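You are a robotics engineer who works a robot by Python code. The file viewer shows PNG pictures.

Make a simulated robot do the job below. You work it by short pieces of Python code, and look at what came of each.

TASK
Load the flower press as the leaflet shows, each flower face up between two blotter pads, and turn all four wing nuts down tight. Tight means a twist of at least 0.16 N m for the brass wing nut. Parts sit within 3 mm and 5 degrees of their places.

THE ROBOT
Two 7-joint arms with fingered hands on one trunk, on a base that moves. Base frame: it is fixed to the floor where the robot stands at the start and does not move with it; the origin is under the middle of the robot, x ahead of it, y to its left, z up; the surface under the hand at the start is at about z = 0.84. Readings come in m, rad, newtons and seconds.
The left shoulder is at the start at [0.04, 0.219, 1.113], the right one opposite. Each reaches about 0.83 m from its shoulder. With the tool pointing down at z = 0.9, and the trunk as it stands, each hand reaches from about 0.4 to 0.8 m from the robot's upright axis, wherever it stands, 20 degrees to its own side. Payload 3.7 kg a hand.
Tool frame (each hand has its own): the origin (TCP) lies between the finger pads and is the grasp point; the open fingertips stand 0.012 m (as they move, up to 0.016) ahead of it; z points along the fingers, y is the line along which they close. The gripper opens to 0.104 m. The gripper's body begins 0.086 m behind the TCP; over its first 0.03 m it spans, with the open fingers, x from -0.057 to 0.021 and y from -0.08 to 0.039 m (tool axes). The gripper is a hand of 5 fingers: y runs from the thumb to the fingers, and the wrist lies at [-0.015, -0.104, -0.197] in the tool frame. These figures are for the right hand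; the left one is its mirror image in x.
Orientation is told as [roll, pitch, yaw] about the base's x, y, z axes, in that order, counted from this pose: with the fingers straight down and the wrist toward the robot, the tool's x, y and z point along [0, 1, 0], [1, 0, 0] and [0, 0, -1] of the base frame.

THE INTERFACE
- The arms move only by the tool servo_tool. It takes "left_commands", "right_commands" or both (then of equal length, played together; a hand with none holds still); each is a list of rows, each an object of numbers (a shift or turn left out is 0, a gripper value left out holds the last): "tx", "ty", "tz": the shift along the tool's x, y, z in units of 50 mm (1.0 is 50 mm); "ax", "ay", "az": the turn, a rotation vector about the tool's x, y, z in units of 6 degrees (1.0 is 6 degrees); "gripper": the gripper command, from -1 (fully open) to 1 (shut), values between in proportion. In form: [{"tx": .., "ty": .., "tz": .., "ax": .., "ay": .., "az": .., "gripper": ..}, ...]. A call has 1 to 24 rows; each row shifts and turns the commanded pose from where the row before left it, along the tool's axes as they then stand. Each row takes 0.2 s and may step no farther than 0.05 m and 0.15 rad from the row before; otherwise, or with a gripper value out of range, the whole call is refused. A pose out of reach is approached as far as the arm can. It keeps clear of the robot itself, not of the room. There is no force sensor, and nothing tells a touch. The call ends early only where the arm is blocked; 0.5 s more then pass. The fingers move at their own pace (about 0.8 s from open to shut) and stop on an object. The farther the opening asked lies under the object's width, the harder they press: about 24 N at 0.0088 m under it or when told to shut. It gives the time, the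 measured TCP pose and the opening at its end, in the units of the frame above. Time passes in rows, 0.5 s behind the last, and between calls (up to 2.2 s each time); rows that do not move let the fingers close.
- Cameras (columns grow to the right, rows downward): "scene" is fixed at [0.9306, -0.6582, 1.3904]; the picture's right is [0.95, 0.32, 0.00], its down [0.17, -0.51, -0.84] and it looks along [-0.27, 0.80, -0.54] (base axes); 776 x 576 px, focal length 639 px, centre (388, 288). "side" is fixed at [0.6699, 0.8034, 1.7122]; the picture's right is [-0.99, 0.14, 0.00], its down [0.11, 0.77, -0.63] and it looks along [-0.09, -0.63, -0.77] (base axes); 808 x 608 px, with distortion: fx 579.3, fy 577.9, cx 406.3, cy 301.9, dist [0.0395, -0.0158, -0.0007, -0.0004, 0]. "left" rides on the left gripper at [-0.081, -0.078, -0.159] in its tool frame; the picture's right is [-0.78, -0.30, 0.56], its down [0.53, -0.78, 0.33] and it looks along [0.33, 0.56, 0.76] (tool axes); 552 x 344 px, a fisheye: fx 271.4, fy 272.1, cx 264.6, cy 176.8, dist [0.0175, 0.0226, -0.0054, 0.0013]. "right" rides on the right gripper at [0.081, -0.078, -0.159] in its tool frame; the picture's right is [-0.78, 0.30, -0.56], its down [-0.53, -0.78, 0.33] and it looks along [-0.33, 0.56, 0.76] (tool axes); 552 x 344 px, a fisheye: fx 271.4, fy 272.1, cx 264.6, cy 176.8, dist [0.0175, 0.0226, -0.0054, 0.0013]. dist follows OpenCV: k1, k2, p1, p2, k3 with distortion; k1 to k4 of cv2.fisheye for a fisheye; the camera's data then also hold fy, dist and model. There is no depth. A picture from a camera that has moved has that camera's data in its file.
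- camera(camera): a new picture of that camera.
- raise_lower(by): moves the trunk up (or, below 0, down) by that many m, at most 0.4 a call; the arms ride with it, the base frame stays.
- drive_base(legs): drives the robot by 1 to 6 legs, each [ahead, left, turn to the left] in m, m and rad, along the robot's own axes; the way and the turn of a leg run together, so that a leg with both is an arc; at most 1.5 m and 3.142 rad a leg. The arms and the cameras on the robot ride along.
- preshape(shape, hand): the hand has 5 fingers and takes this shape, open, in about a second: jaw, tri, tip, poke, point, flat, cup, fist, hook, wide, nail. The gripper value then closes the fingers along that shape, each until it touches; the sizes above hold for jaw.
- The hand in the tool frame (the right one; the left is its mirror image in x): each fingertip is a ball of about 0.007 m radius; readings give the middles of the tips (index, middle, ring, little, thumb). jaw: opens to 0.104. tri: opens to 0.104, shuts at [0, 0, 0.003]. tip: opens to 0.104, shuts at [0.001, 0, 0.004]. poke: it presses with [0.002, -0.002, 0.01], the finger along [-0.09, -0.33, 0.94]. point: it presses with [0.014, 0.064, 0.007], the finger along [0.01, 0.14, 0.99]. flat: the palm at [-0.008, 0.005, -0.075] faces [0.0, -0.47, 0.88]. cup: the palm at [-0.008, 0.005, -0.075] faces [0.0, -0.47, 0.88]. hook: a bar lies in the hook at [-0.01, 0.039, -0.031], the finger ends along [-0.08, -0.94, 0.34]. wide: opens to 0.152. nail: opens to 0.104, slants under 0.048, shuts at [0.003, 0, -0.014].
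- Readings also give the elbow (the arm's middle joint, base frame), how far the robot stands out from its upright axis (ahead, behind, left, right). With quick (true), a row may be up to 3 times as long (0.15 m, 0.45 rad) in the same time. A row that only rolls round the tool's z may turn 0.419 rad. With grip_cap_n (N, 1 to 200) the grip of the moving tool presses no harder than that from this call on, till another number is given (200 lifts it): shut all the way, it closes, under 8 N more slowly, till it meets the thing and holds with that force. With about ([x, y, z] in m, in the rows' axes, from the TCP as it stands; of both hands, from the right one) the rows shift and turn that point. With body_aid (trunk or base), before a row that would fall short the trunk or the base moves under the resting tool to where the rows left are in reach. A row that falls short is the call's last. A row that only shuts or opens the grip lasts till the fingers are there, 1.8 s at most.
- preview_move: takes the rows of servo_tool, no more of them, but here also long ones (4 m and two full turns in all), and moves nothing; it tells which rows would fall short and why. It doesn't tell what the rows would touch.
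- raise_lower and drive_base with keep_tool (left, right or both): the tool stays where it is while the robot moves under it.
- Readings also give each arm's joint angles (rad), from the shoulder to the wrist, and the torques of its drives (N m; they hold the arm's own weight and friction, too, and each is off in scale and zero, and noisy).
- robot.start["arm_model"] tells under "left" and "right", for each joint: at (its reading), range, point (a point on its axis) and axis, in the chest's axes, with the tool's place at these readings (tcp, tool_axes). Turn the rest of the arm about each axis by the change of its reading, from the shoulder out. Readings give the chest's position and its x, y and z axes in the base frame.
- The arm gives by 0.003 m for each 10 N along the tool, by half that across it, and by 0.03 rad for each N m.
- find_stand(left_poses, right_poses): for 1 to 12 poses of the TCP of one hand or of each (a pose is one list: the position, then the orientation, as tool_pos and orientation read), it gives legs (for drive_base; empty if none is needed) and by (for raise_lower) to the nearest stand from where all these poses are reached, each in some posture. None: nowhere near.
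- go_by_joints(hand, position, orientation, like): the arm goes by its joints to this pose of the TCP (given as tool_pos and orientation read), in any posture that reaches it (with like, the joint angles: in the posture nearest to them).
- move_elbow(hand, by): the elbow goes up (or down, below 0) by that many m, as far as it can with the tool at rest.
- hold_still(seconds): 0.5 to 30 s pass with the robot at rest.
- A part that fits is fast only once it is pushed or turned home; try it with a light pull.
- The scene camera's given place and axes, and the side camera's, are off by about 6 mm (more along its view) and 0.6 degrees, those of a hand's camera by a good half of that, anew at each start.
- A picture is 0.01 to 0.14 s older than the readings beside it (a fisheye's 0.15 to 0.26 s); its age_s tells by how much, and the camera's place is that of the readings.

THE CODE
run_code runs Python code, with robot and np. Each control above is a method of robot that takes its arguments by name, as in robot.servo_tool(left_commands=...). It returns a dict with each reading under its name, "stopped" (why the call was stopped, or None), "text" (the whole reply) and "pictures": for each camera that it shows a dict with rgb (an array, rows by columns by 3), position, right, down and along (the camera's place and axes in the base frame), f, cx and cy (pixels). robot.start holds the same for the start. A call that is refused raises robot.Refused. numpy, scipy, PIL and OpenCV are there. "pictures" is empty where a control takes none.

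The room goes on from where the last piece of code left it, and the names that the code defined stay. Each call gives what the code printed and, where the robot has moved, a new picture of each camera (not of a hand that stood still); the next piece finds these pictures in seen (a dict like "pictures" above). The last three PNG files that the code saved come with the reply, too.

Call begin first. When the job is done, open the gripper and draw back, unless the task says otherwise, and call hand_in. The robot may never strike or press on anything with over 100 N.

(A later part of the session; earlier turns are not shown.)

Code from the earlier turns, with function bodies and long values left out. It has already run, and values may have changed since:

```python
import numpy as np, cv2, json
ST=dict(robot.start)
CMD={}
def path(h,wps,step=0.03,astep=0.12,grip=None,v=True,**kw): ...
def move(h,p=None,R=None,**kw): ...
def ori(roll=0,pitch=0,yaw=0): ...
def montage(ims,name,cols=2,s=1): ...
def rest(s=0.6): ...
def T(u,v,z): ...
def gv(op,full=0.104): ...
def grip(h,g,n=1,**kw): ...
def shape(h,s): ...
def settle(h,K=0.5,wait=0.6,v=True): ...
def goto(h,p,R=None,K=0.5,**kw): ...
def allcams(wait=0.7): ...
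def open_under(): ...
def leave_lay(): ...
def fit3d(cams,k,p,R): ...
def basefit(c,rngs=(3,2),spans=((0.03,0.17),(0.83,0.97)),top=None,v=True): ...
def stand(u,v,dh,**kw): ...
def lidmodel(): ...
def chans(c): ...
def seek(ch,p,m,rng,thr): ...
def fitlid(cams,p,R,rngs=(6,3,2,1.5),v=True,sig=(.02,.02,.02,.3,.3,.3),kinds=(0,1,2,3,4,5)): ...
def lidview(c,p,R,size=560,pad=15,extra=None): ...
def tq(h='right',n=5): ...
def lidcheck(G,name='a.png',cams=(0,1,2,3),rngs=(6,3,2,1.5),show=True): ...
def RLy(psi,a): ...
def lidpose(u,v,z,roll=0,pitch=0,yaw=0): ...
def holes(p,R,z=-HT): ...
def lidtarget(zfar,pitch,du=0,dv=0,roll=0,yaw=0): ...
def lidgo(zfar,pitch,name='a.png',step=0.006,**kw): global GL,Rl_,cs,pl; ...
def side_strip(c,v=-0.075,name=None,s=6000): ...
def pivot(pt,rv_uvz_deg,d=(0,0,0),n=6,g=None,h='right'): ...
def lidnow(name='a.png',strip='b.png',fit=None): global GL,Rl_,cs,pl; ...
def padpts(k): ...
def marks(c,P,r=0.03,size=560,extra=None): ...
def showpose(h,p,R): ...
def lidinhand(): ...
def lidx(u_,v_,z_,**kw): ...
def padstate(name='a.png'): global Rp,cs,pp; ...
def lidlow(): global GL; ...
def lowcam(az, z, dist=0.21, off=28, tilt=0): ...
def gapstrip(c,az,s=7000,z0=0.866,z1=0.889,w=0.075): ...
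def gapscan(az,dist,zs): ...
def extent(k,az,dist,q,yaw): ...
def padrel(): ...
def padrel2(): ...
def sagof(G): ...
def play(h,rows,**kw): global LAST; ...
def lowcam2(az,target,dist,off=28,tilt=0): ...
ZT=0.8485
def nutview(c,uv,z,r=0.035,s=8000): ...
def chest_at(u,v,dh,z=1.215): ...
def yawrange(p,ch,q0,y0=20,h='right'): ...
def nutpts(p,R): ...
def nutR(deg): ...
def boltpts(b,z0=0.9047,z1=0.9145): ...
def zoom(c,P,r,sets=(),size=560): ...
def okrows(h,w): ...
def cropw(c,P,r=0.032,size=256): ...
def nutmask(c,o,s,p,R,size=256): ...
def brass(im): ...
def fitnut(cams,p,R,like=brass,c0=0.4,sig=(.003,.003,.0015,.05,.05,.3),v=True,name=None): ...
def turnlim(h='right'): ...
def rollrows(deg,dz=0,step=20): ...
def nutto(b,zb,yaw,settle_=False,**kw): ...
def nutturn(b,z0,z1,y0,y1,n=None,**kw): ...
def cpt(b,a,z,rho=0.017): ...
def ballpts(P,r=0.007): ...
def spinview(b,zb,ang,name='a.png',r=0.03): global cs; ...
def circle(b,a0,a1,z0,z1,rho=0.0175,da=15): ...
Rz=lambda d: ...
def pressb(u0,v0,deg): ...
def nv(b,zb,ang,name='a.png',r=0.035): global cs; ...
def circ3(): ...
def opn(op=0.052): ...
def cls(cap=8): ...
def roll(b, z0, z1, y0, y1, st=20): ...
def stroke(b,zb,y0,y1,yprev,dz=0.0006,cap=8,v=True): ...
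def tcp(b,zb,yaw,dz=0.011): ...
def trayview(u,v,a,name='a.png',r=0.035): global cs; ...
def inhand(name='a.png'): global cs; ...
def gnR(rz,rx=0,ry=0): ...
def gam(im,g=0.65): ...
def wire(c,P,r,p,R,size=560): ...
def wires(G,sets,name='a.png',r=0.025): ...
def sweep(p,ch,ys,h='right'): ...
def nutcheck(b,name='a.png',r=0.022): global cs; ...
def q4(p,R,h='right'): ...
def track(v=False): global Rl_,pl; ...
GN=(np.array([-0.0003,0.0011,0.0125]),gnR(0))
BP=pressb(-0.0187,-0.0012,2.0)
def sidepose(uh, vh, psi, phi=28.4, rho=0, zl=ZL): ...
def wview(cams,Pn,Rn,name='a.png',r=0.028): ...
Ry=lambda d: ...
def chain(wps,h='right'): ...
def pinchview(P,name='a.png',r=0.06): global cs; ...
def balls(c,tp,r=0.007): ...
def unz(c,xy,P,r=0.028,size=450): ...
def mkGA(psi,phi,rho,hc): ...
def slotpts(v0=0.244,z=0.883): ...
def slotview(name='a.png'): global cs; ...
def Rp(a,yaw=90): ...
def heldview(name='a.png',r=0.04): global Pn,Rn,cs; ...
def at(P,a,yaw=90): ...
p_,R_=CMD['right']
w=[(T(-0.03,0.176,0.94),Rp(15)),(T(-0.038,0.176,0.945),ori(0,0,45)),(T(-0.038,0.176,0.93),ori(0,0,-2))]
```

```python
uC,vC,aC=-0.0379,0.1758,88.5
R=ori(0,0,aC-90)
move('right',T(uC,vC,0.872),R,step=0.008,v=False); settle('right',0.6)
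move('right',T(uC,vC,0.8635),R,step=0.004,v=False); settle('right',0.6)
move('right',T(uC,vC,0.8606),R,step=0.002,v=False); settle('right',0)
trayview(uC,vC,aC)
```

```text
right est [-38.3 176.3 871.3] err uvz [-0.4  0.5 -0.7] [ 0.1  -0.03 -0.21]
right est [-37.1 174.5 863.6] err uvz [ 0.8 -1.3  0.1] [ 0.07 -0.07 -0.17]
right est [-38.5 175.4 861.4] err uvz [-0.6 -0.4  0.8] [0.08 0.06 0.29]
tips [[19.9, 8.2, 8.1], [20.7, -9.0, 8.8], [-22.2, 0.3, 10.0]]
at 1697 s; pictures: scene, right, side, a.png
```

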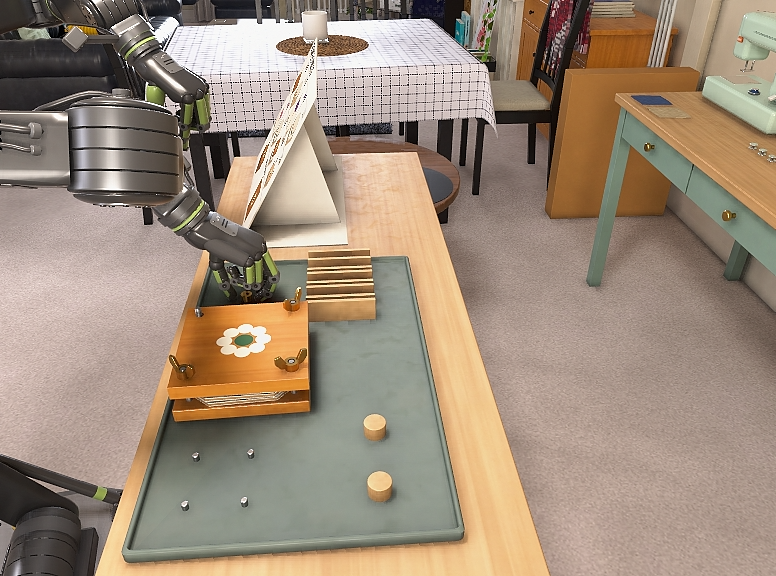

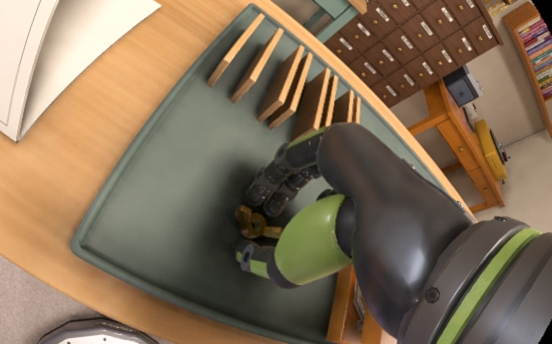

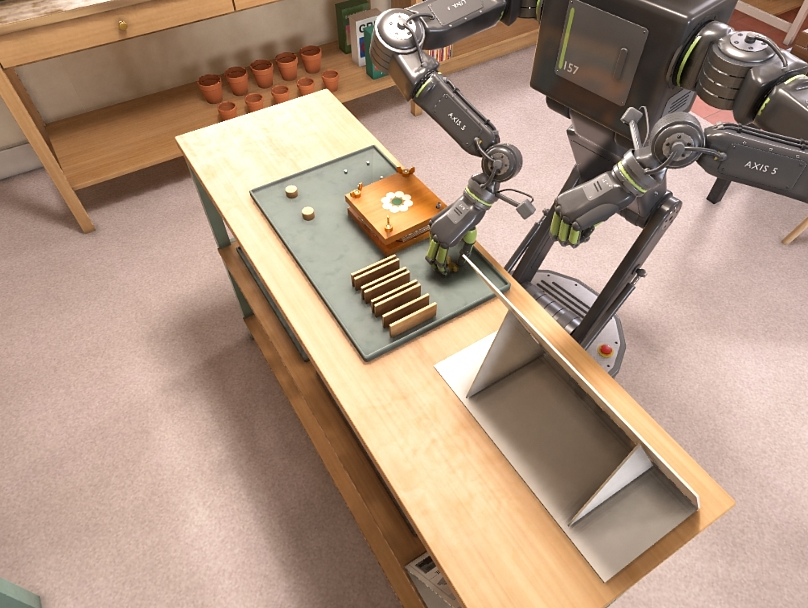

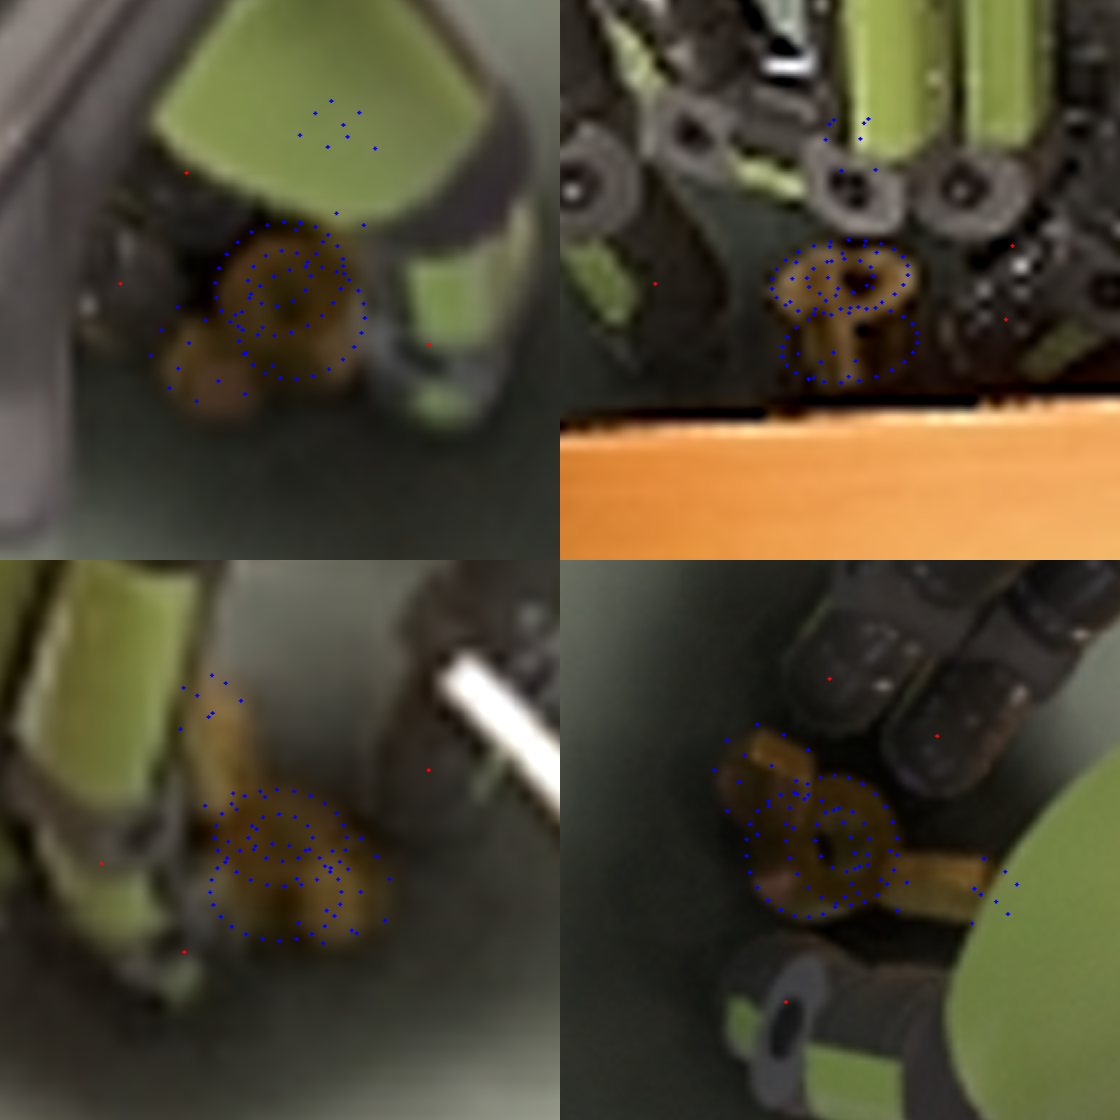

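```python
move('right',T(uC+0.0003,vC+0.0002,0.8597),R,step=0.002,v=False); settle('right',0)
cls(8); print(ST['right_opening'],np.array(ST['right_fingertips'])[[0,1,4]])
trayview(uC,vC,aC); print(ST['right_opening'])
```

```text
right est [-38.1 177.3 860.7] err uvz [-0.5  1.3  1. ] [0.1  0.11 0.37]
0.0111 [[ 0.0089  0.0113  0.0041]
 [-0.0083  0.0115  0.004 ]
 [-0.0007 -0.0147  0.0031]]
tips [[10.6, 10.4, 8.4], [11.5, -7.3, 7.8], [-12.2, 2.0, 10.5]]
0.0117
at 1700 s; pictures: scene, right, side, a.png
```

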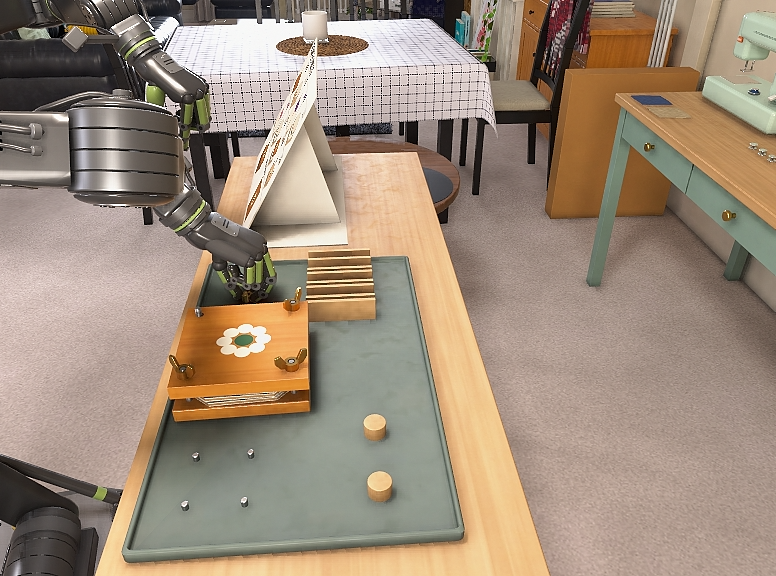

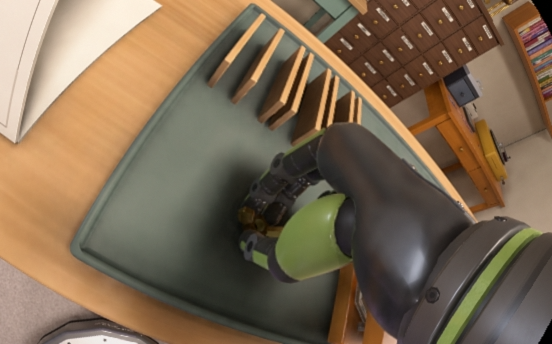

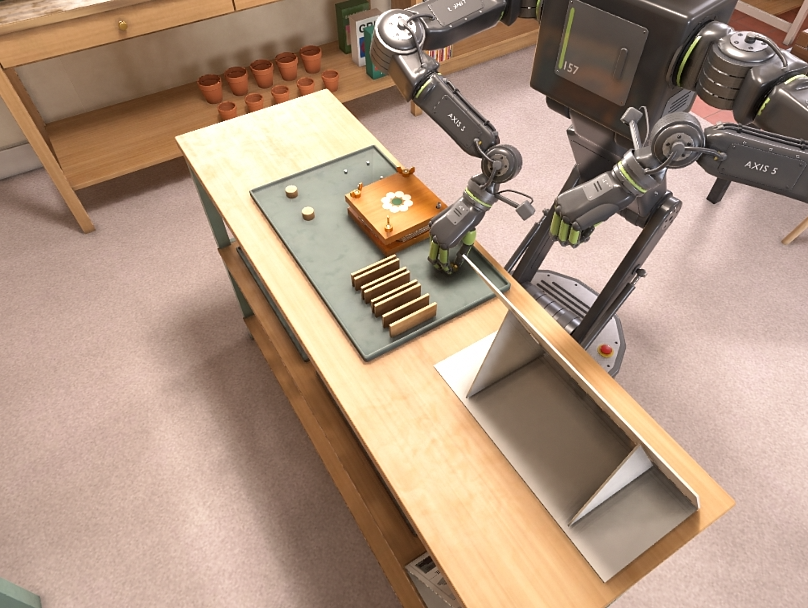

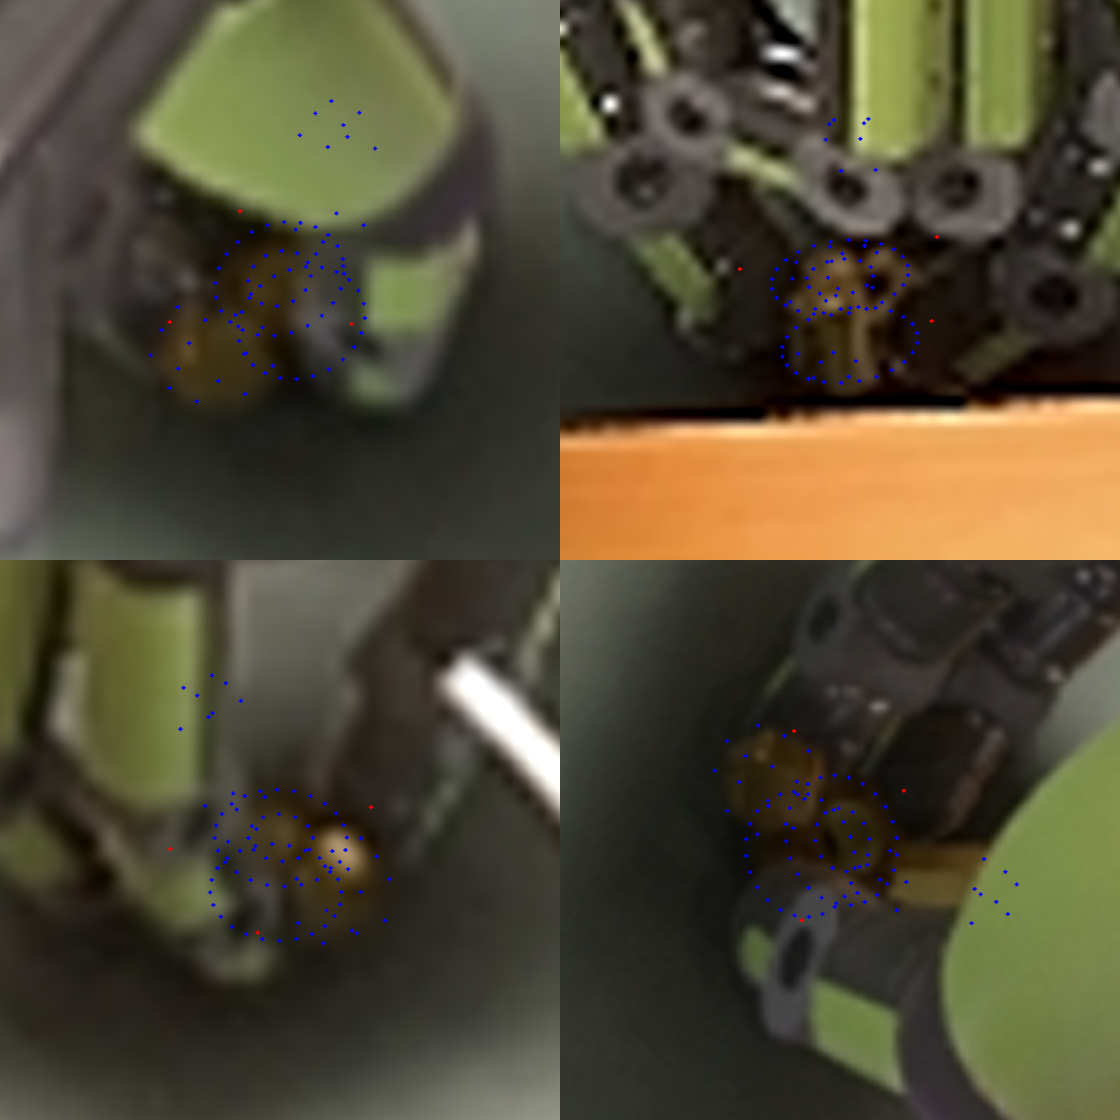

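```python
move('right',T(uC+0.0003,vC+0.0002,0.8625),R,step=0.002,v=False)
cls(8); ops=[]
for k in range(3): rest(0.5) if False else None
c1=allcams(); print(ST['right_opening'],np.array(ST['right_fingertips'])[[0,1,4]])
c2=allcams(); print(ST['right_opening'],np.array(ST['right_fingertips'])[[0,1,4]])
GN=(np.array([-0.0005,0.0005,0.012]),gnR(0))
wires(GN,[(c2,0),(c2,1),(c2,2),(c2,3)])
```

```text
0.011 [[ 0.0094  0.0102  0.0035]
 [-0.0092  0.012   0.0034]
 [-0.0014 -0.0126  0.0023]]
0.0119 [[ 0.0094  0.0102  0.0035]
 [-0.0092  0.012   0.0034]
 [ 0.0014 -0.0134  0.0026]]
at 1702 s; pictures: scene, side, a.png
```

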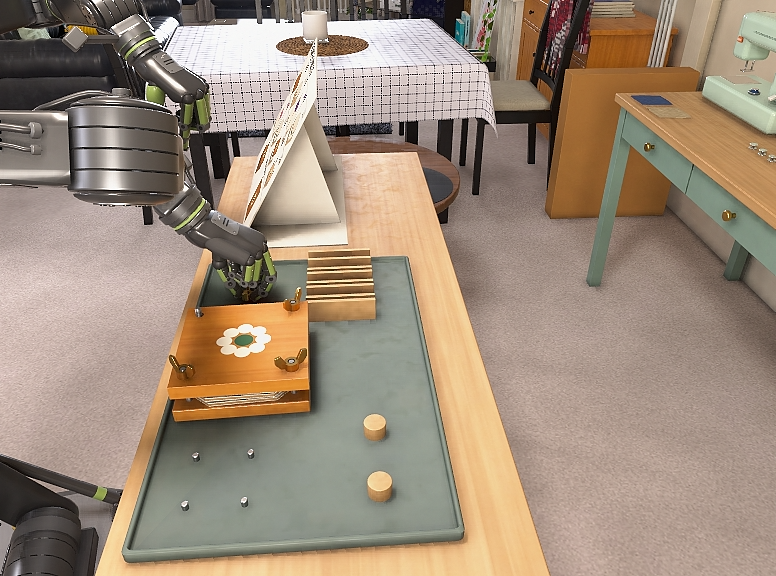

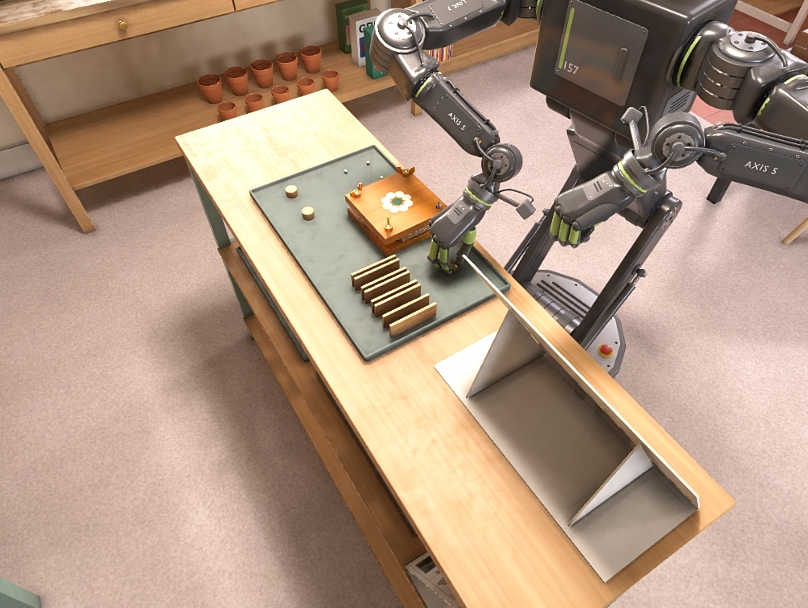

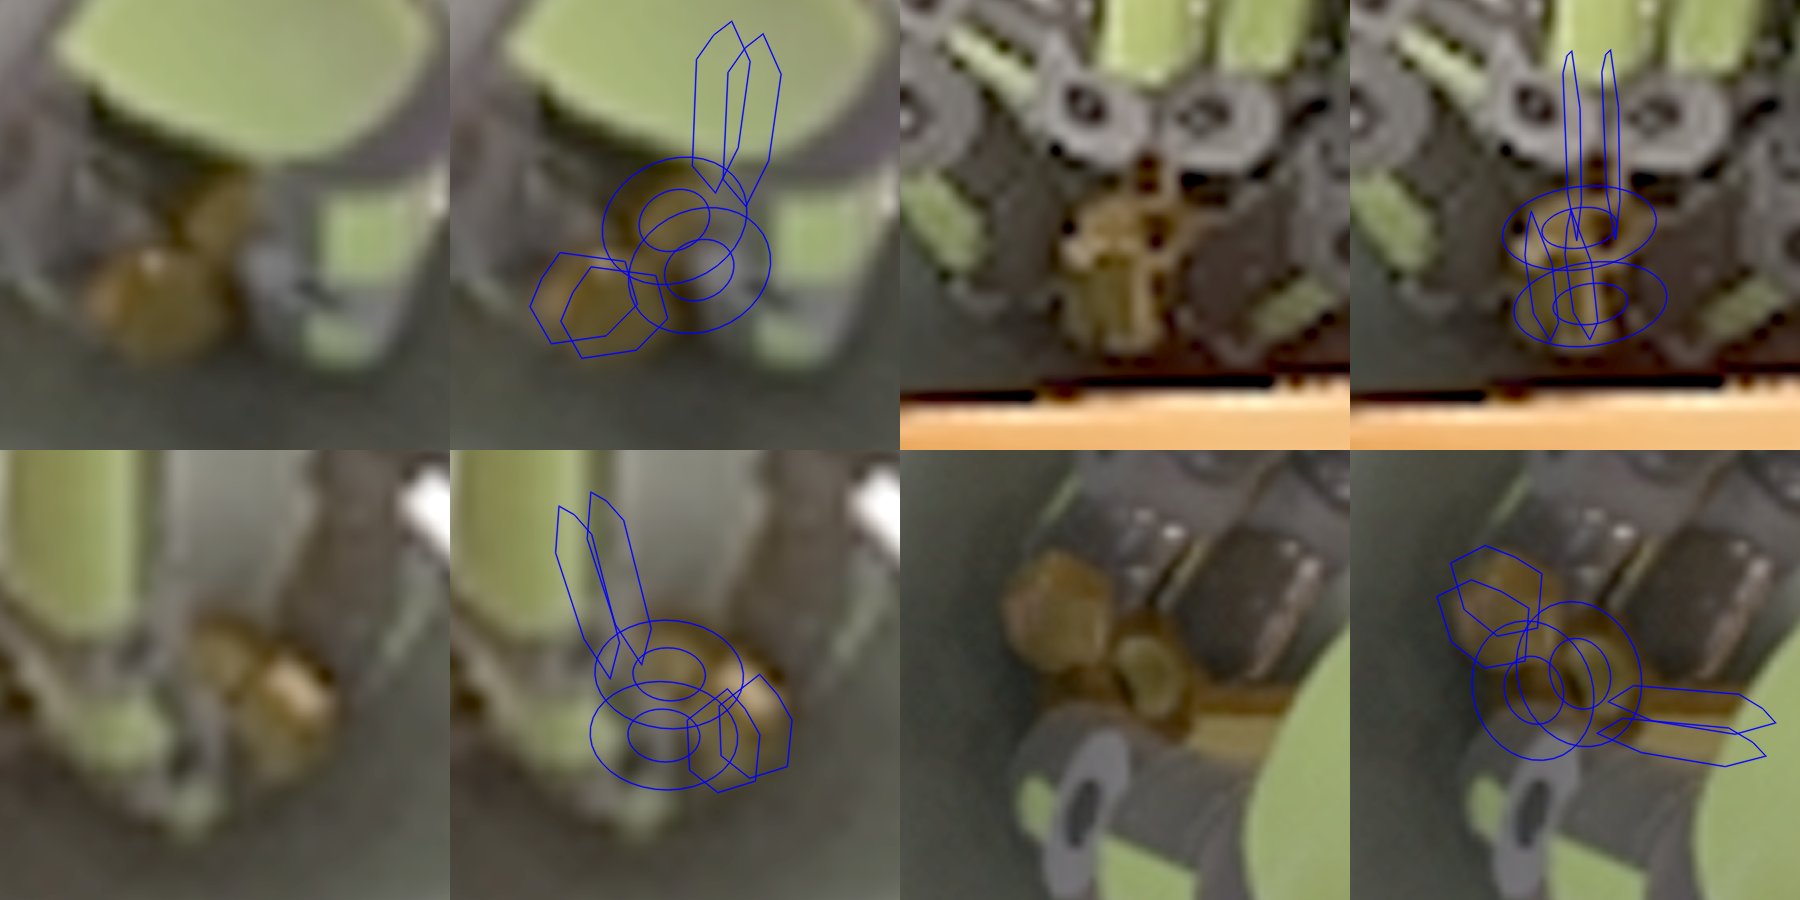

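```python
move('right',T(uC,vC,0.874),R,step=0.003,v=False)
c2=allcams(); print(ST['right_opening'],np.array(ST['right_fingertips'])[[0,1,4]])
GN=(np.array([-0.0017,0.0005,0.012]),gnR(0))
wires(GN,[(c2,0),(c2,1),(c2,2),(c2,3)])
```

```text
0.0113 [[ 0.0087  0.0087  0.0048]
 [-0.0092  0.012   0.0034]
 [ 0.0001 -0.0136  0.002 ]]
at 1704 s; pictures: scene, right, side, a.png
```

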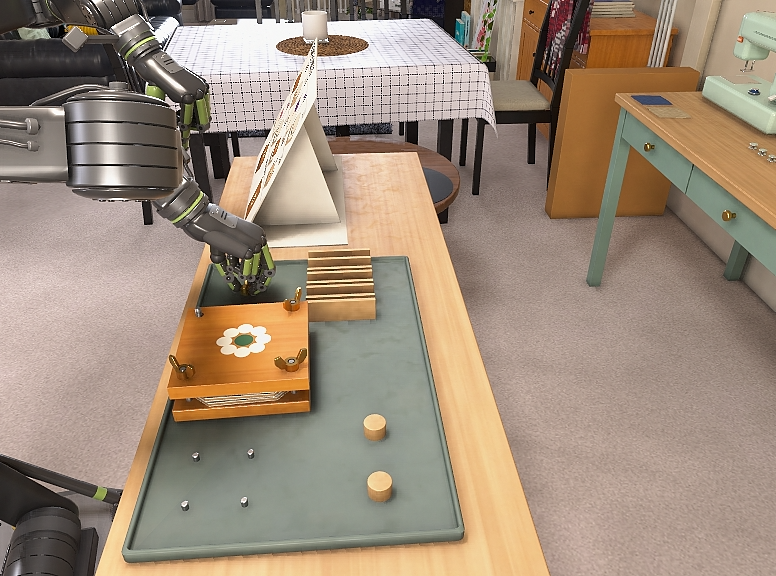

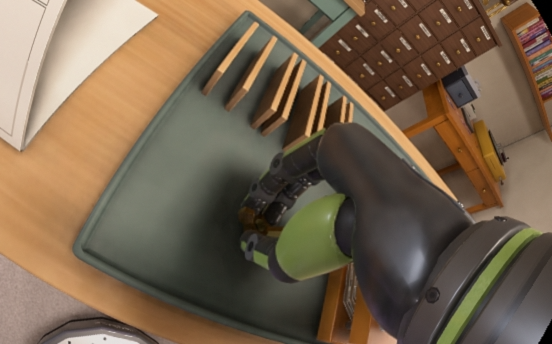

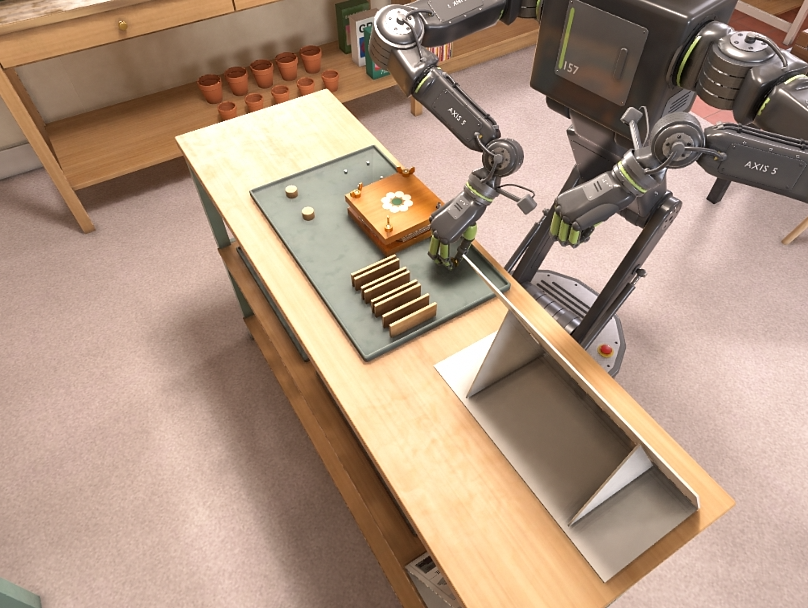

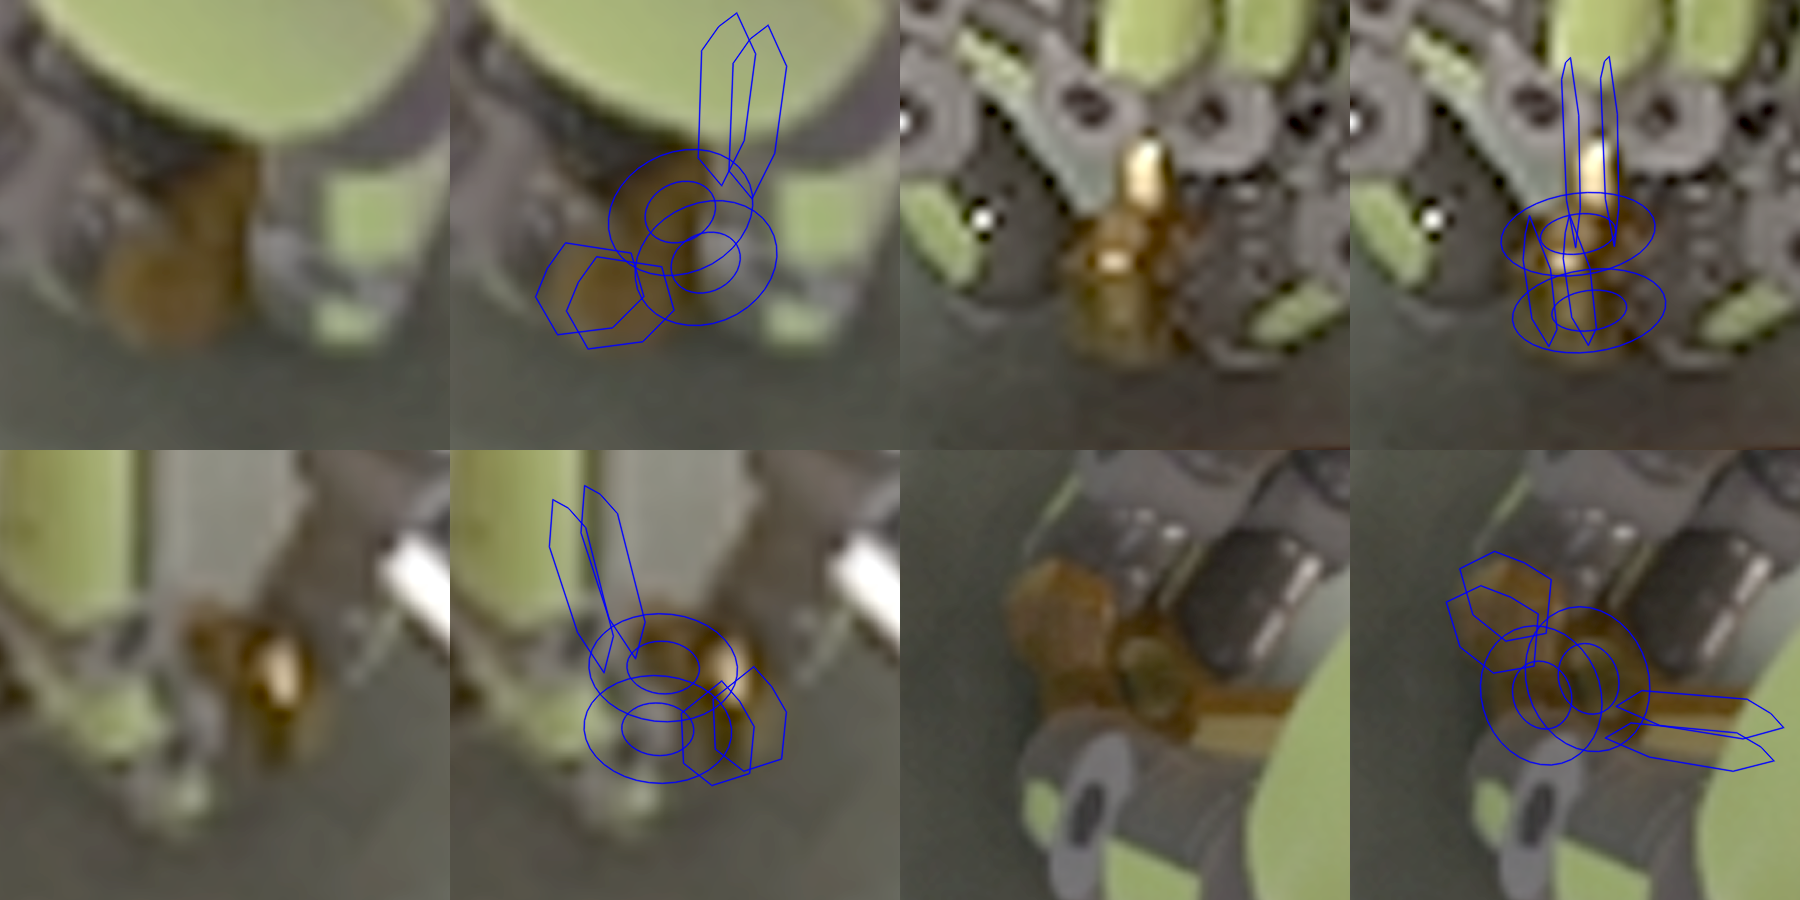

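```python
w=[(T(uC,vC,0.878),ori(0,0,45))]
path('right',w,step=0.01,astep=0.07,v=False); c3=allcams(); print(ST['right_opening'],np.array(ST['right_fingertips'])[[0,1,4]])
w=[(T(uC,vC,0.878),ori(0,0,130))]
chain(w)
if okrows('right',w):
    path('right',w,step=0.01,astep=0.07,v=False); c4=allcams(); print(ST['right_opening'],np.array(ST['right_fingertips'])[[0,1,4]])
    wires(GN,[(c3,0),(c3,1),(c3,2),(c3,3),(c4,0),(c4,1),(c4,2),(c4,3)])
```

```text
0.0109 [[ 0.0087  0.0087  0.0048]
 [-0.0092  0.012   0.0034]
 [ 0.0001 -0.0136  0.002 ]]
[ 1.12  0.33 -1.33  1.31  1.75 -1.31 -1.26] 0.0 elbow [-0.108 -0.147  1.092] wrist [0.041 0.105 1.075]
0.0107 [[ 0.0087  0.0087  0.0048]
 [-0.0092  0.0112  0.0038]
 [ 0.0005 -0.0126  0.0033]]
at 1715 s; pictures: scene, right, side, a.png
```

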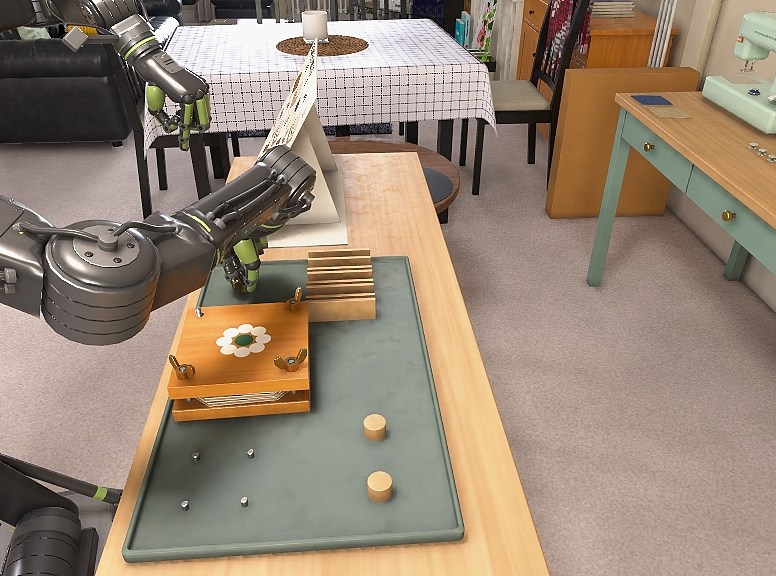

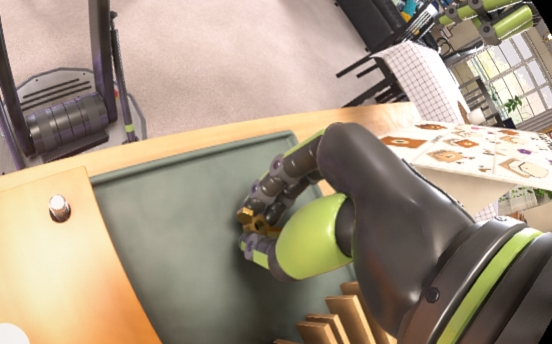

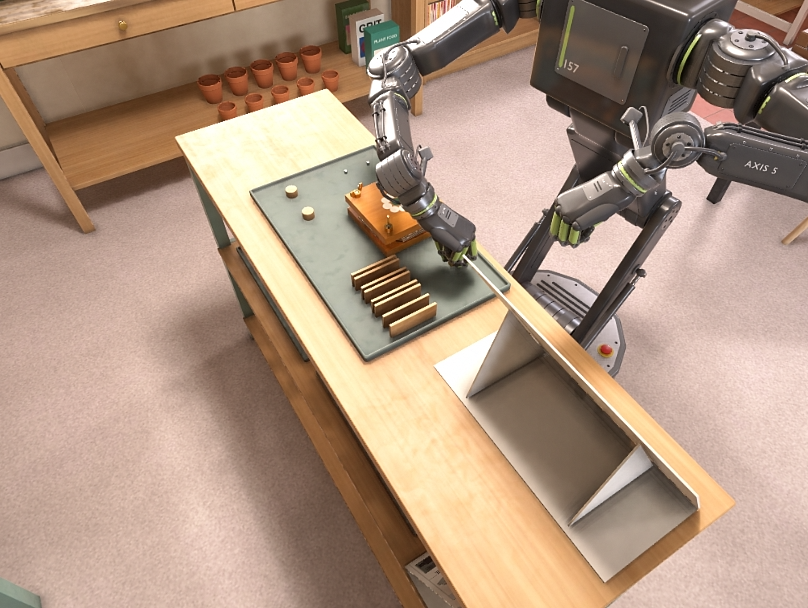

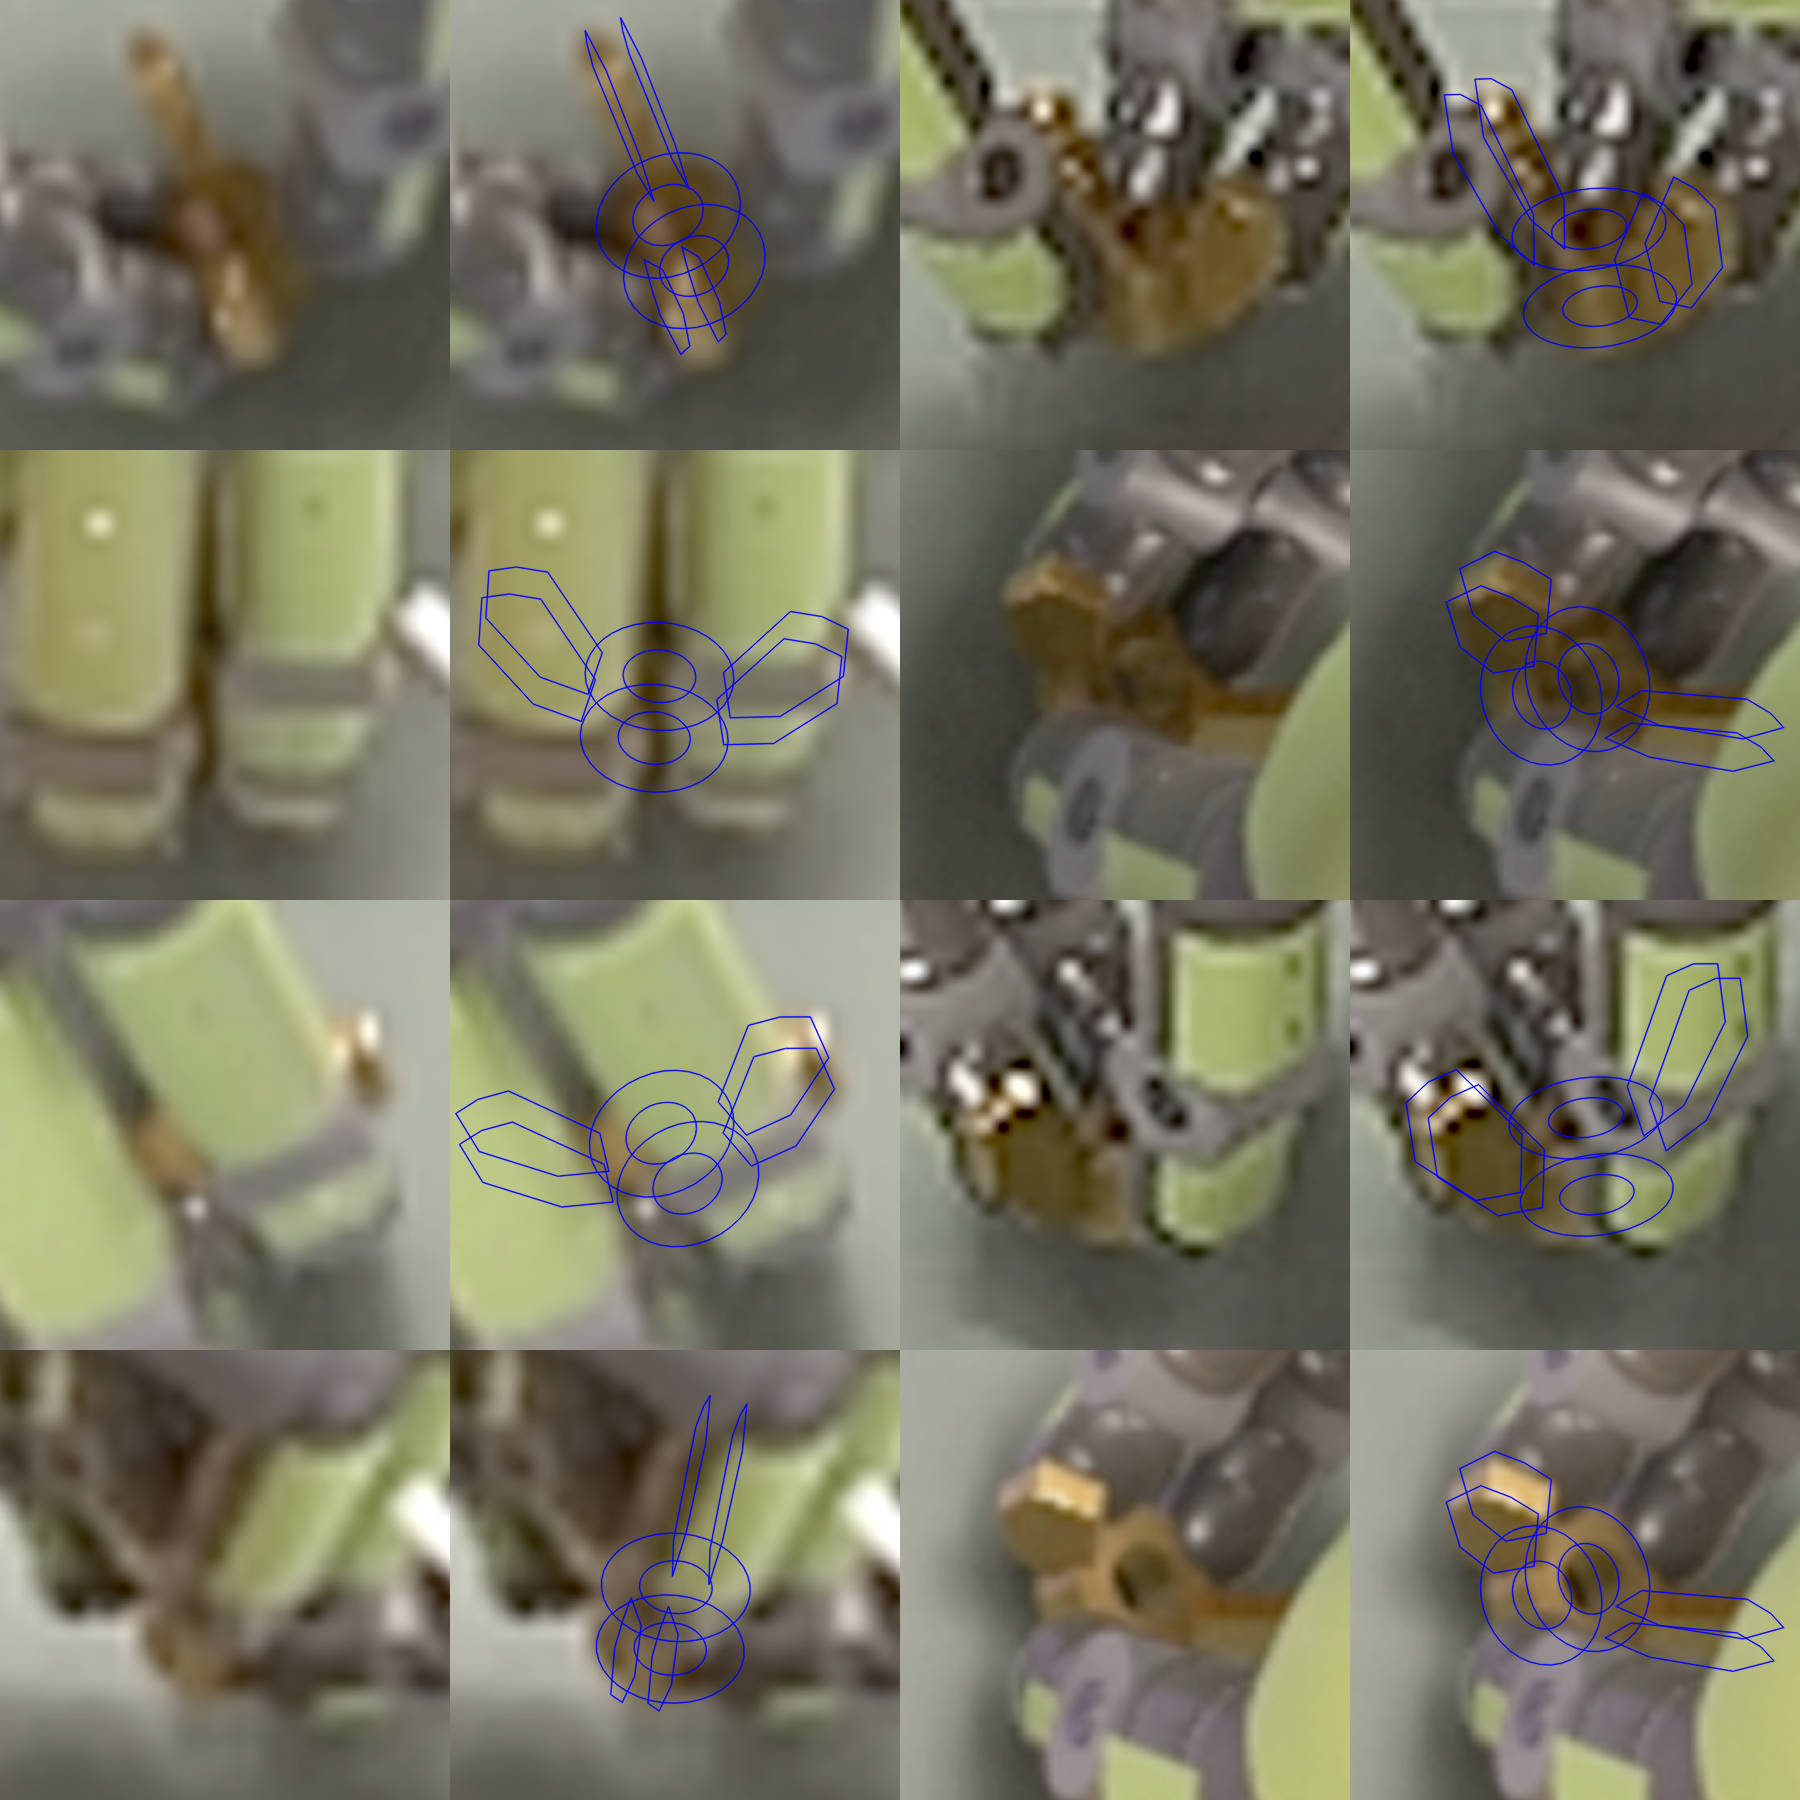

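```python
GN=(np.array([-0.0017,0.0007,0.012]),gnR(0))
print({k:(np.array(v)*1e3).round(1) for k,v in BP.items()} if isinstance(BP,dict) else BP)
b=BP['NL']
cs=allcams()
montage([gam(zoom(c,T(*b,0.912),0.016,[boltpts(b)]),0.85) for c in cs],'b.png')
w=[(T(uC,vC,0.945),ori(0,0,100)),(T(b[0]+0.01,b[1]+0.03,0.945),ori(0,0,40)),(T(*b,0.924)-ori(0,0,20)@GN[0],ori(0,0,20))]
chain(w+[(T(*b,0.93),ori(0,0,165)),(T(*b,0.92),ori(0,0,-30))])
if okrows('right',w):
    path('right',w,step=0.008,astep=0.07); settle('right',0.6)
    nutto(b,0.9185,20,True,step=0.003); nutcheck(b)
```

```text
{'FR': array([ 45.4, -61. ]), 'FL': array([41.1, 62.9]), 'NR': array([-78.5, -65.3]), 'NL': array([-82.8,  58.6])}
[ 1.16  0.49 -1.27  1.66  1.53 -1.12 -0.53] 0.0 elbow [-0.11  -0.197  1.113] wrist [-0.005  0.076  1.142]
[ 1.15  0.79 -1.43  2.28  0.72 -1.26  1.  ] 0.0 elbow [-0.145 -0.283  1.128] wrist [-0.143  0.01   1.142]
[ 1.22  0.79 -1.58  2.38  0.58 -1.48  1.45] 0.0 elbow [-0.139 -0.281  1.141] wrist [-0.177  0.01   1.133]
[ 1.36  0.57 -1.57  1.59  2.03 -1.55 -1.72] 0.0 elbow [-0.102 -0.218  1.163] wrist [0.022 0.046 1.127]
[ 2.17 -0.24 -2.57  2.3   1.15 -1.08 -3.  ] 0.0194 elbow [-0.154  0.018  1.381] wrist [-0.225  0.087  1.105]
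right at [ 0.467  -0.0899  0.9362] err mm [0.1 1.3 0.2] deg [0.28 0.03 0.16] op 0.0089
right est [-83.8  61.4 935.6] err uvz [ 0.3  1.4 -0.4] [ 0.11 -0.07  0.26]
right est [-84.8  59.3 929.8] err uvz [-0.8 -0.7 -0.7] [-0.41  0.07 -0.16]
nut base by arm [-83.6  57.7 917.7] cmd [-83.1  58.4 918.3] op 0.0104 bolt [-82.8  58.6]
at 1727 s; pictures: scene, right, side, b.png, a.png
```

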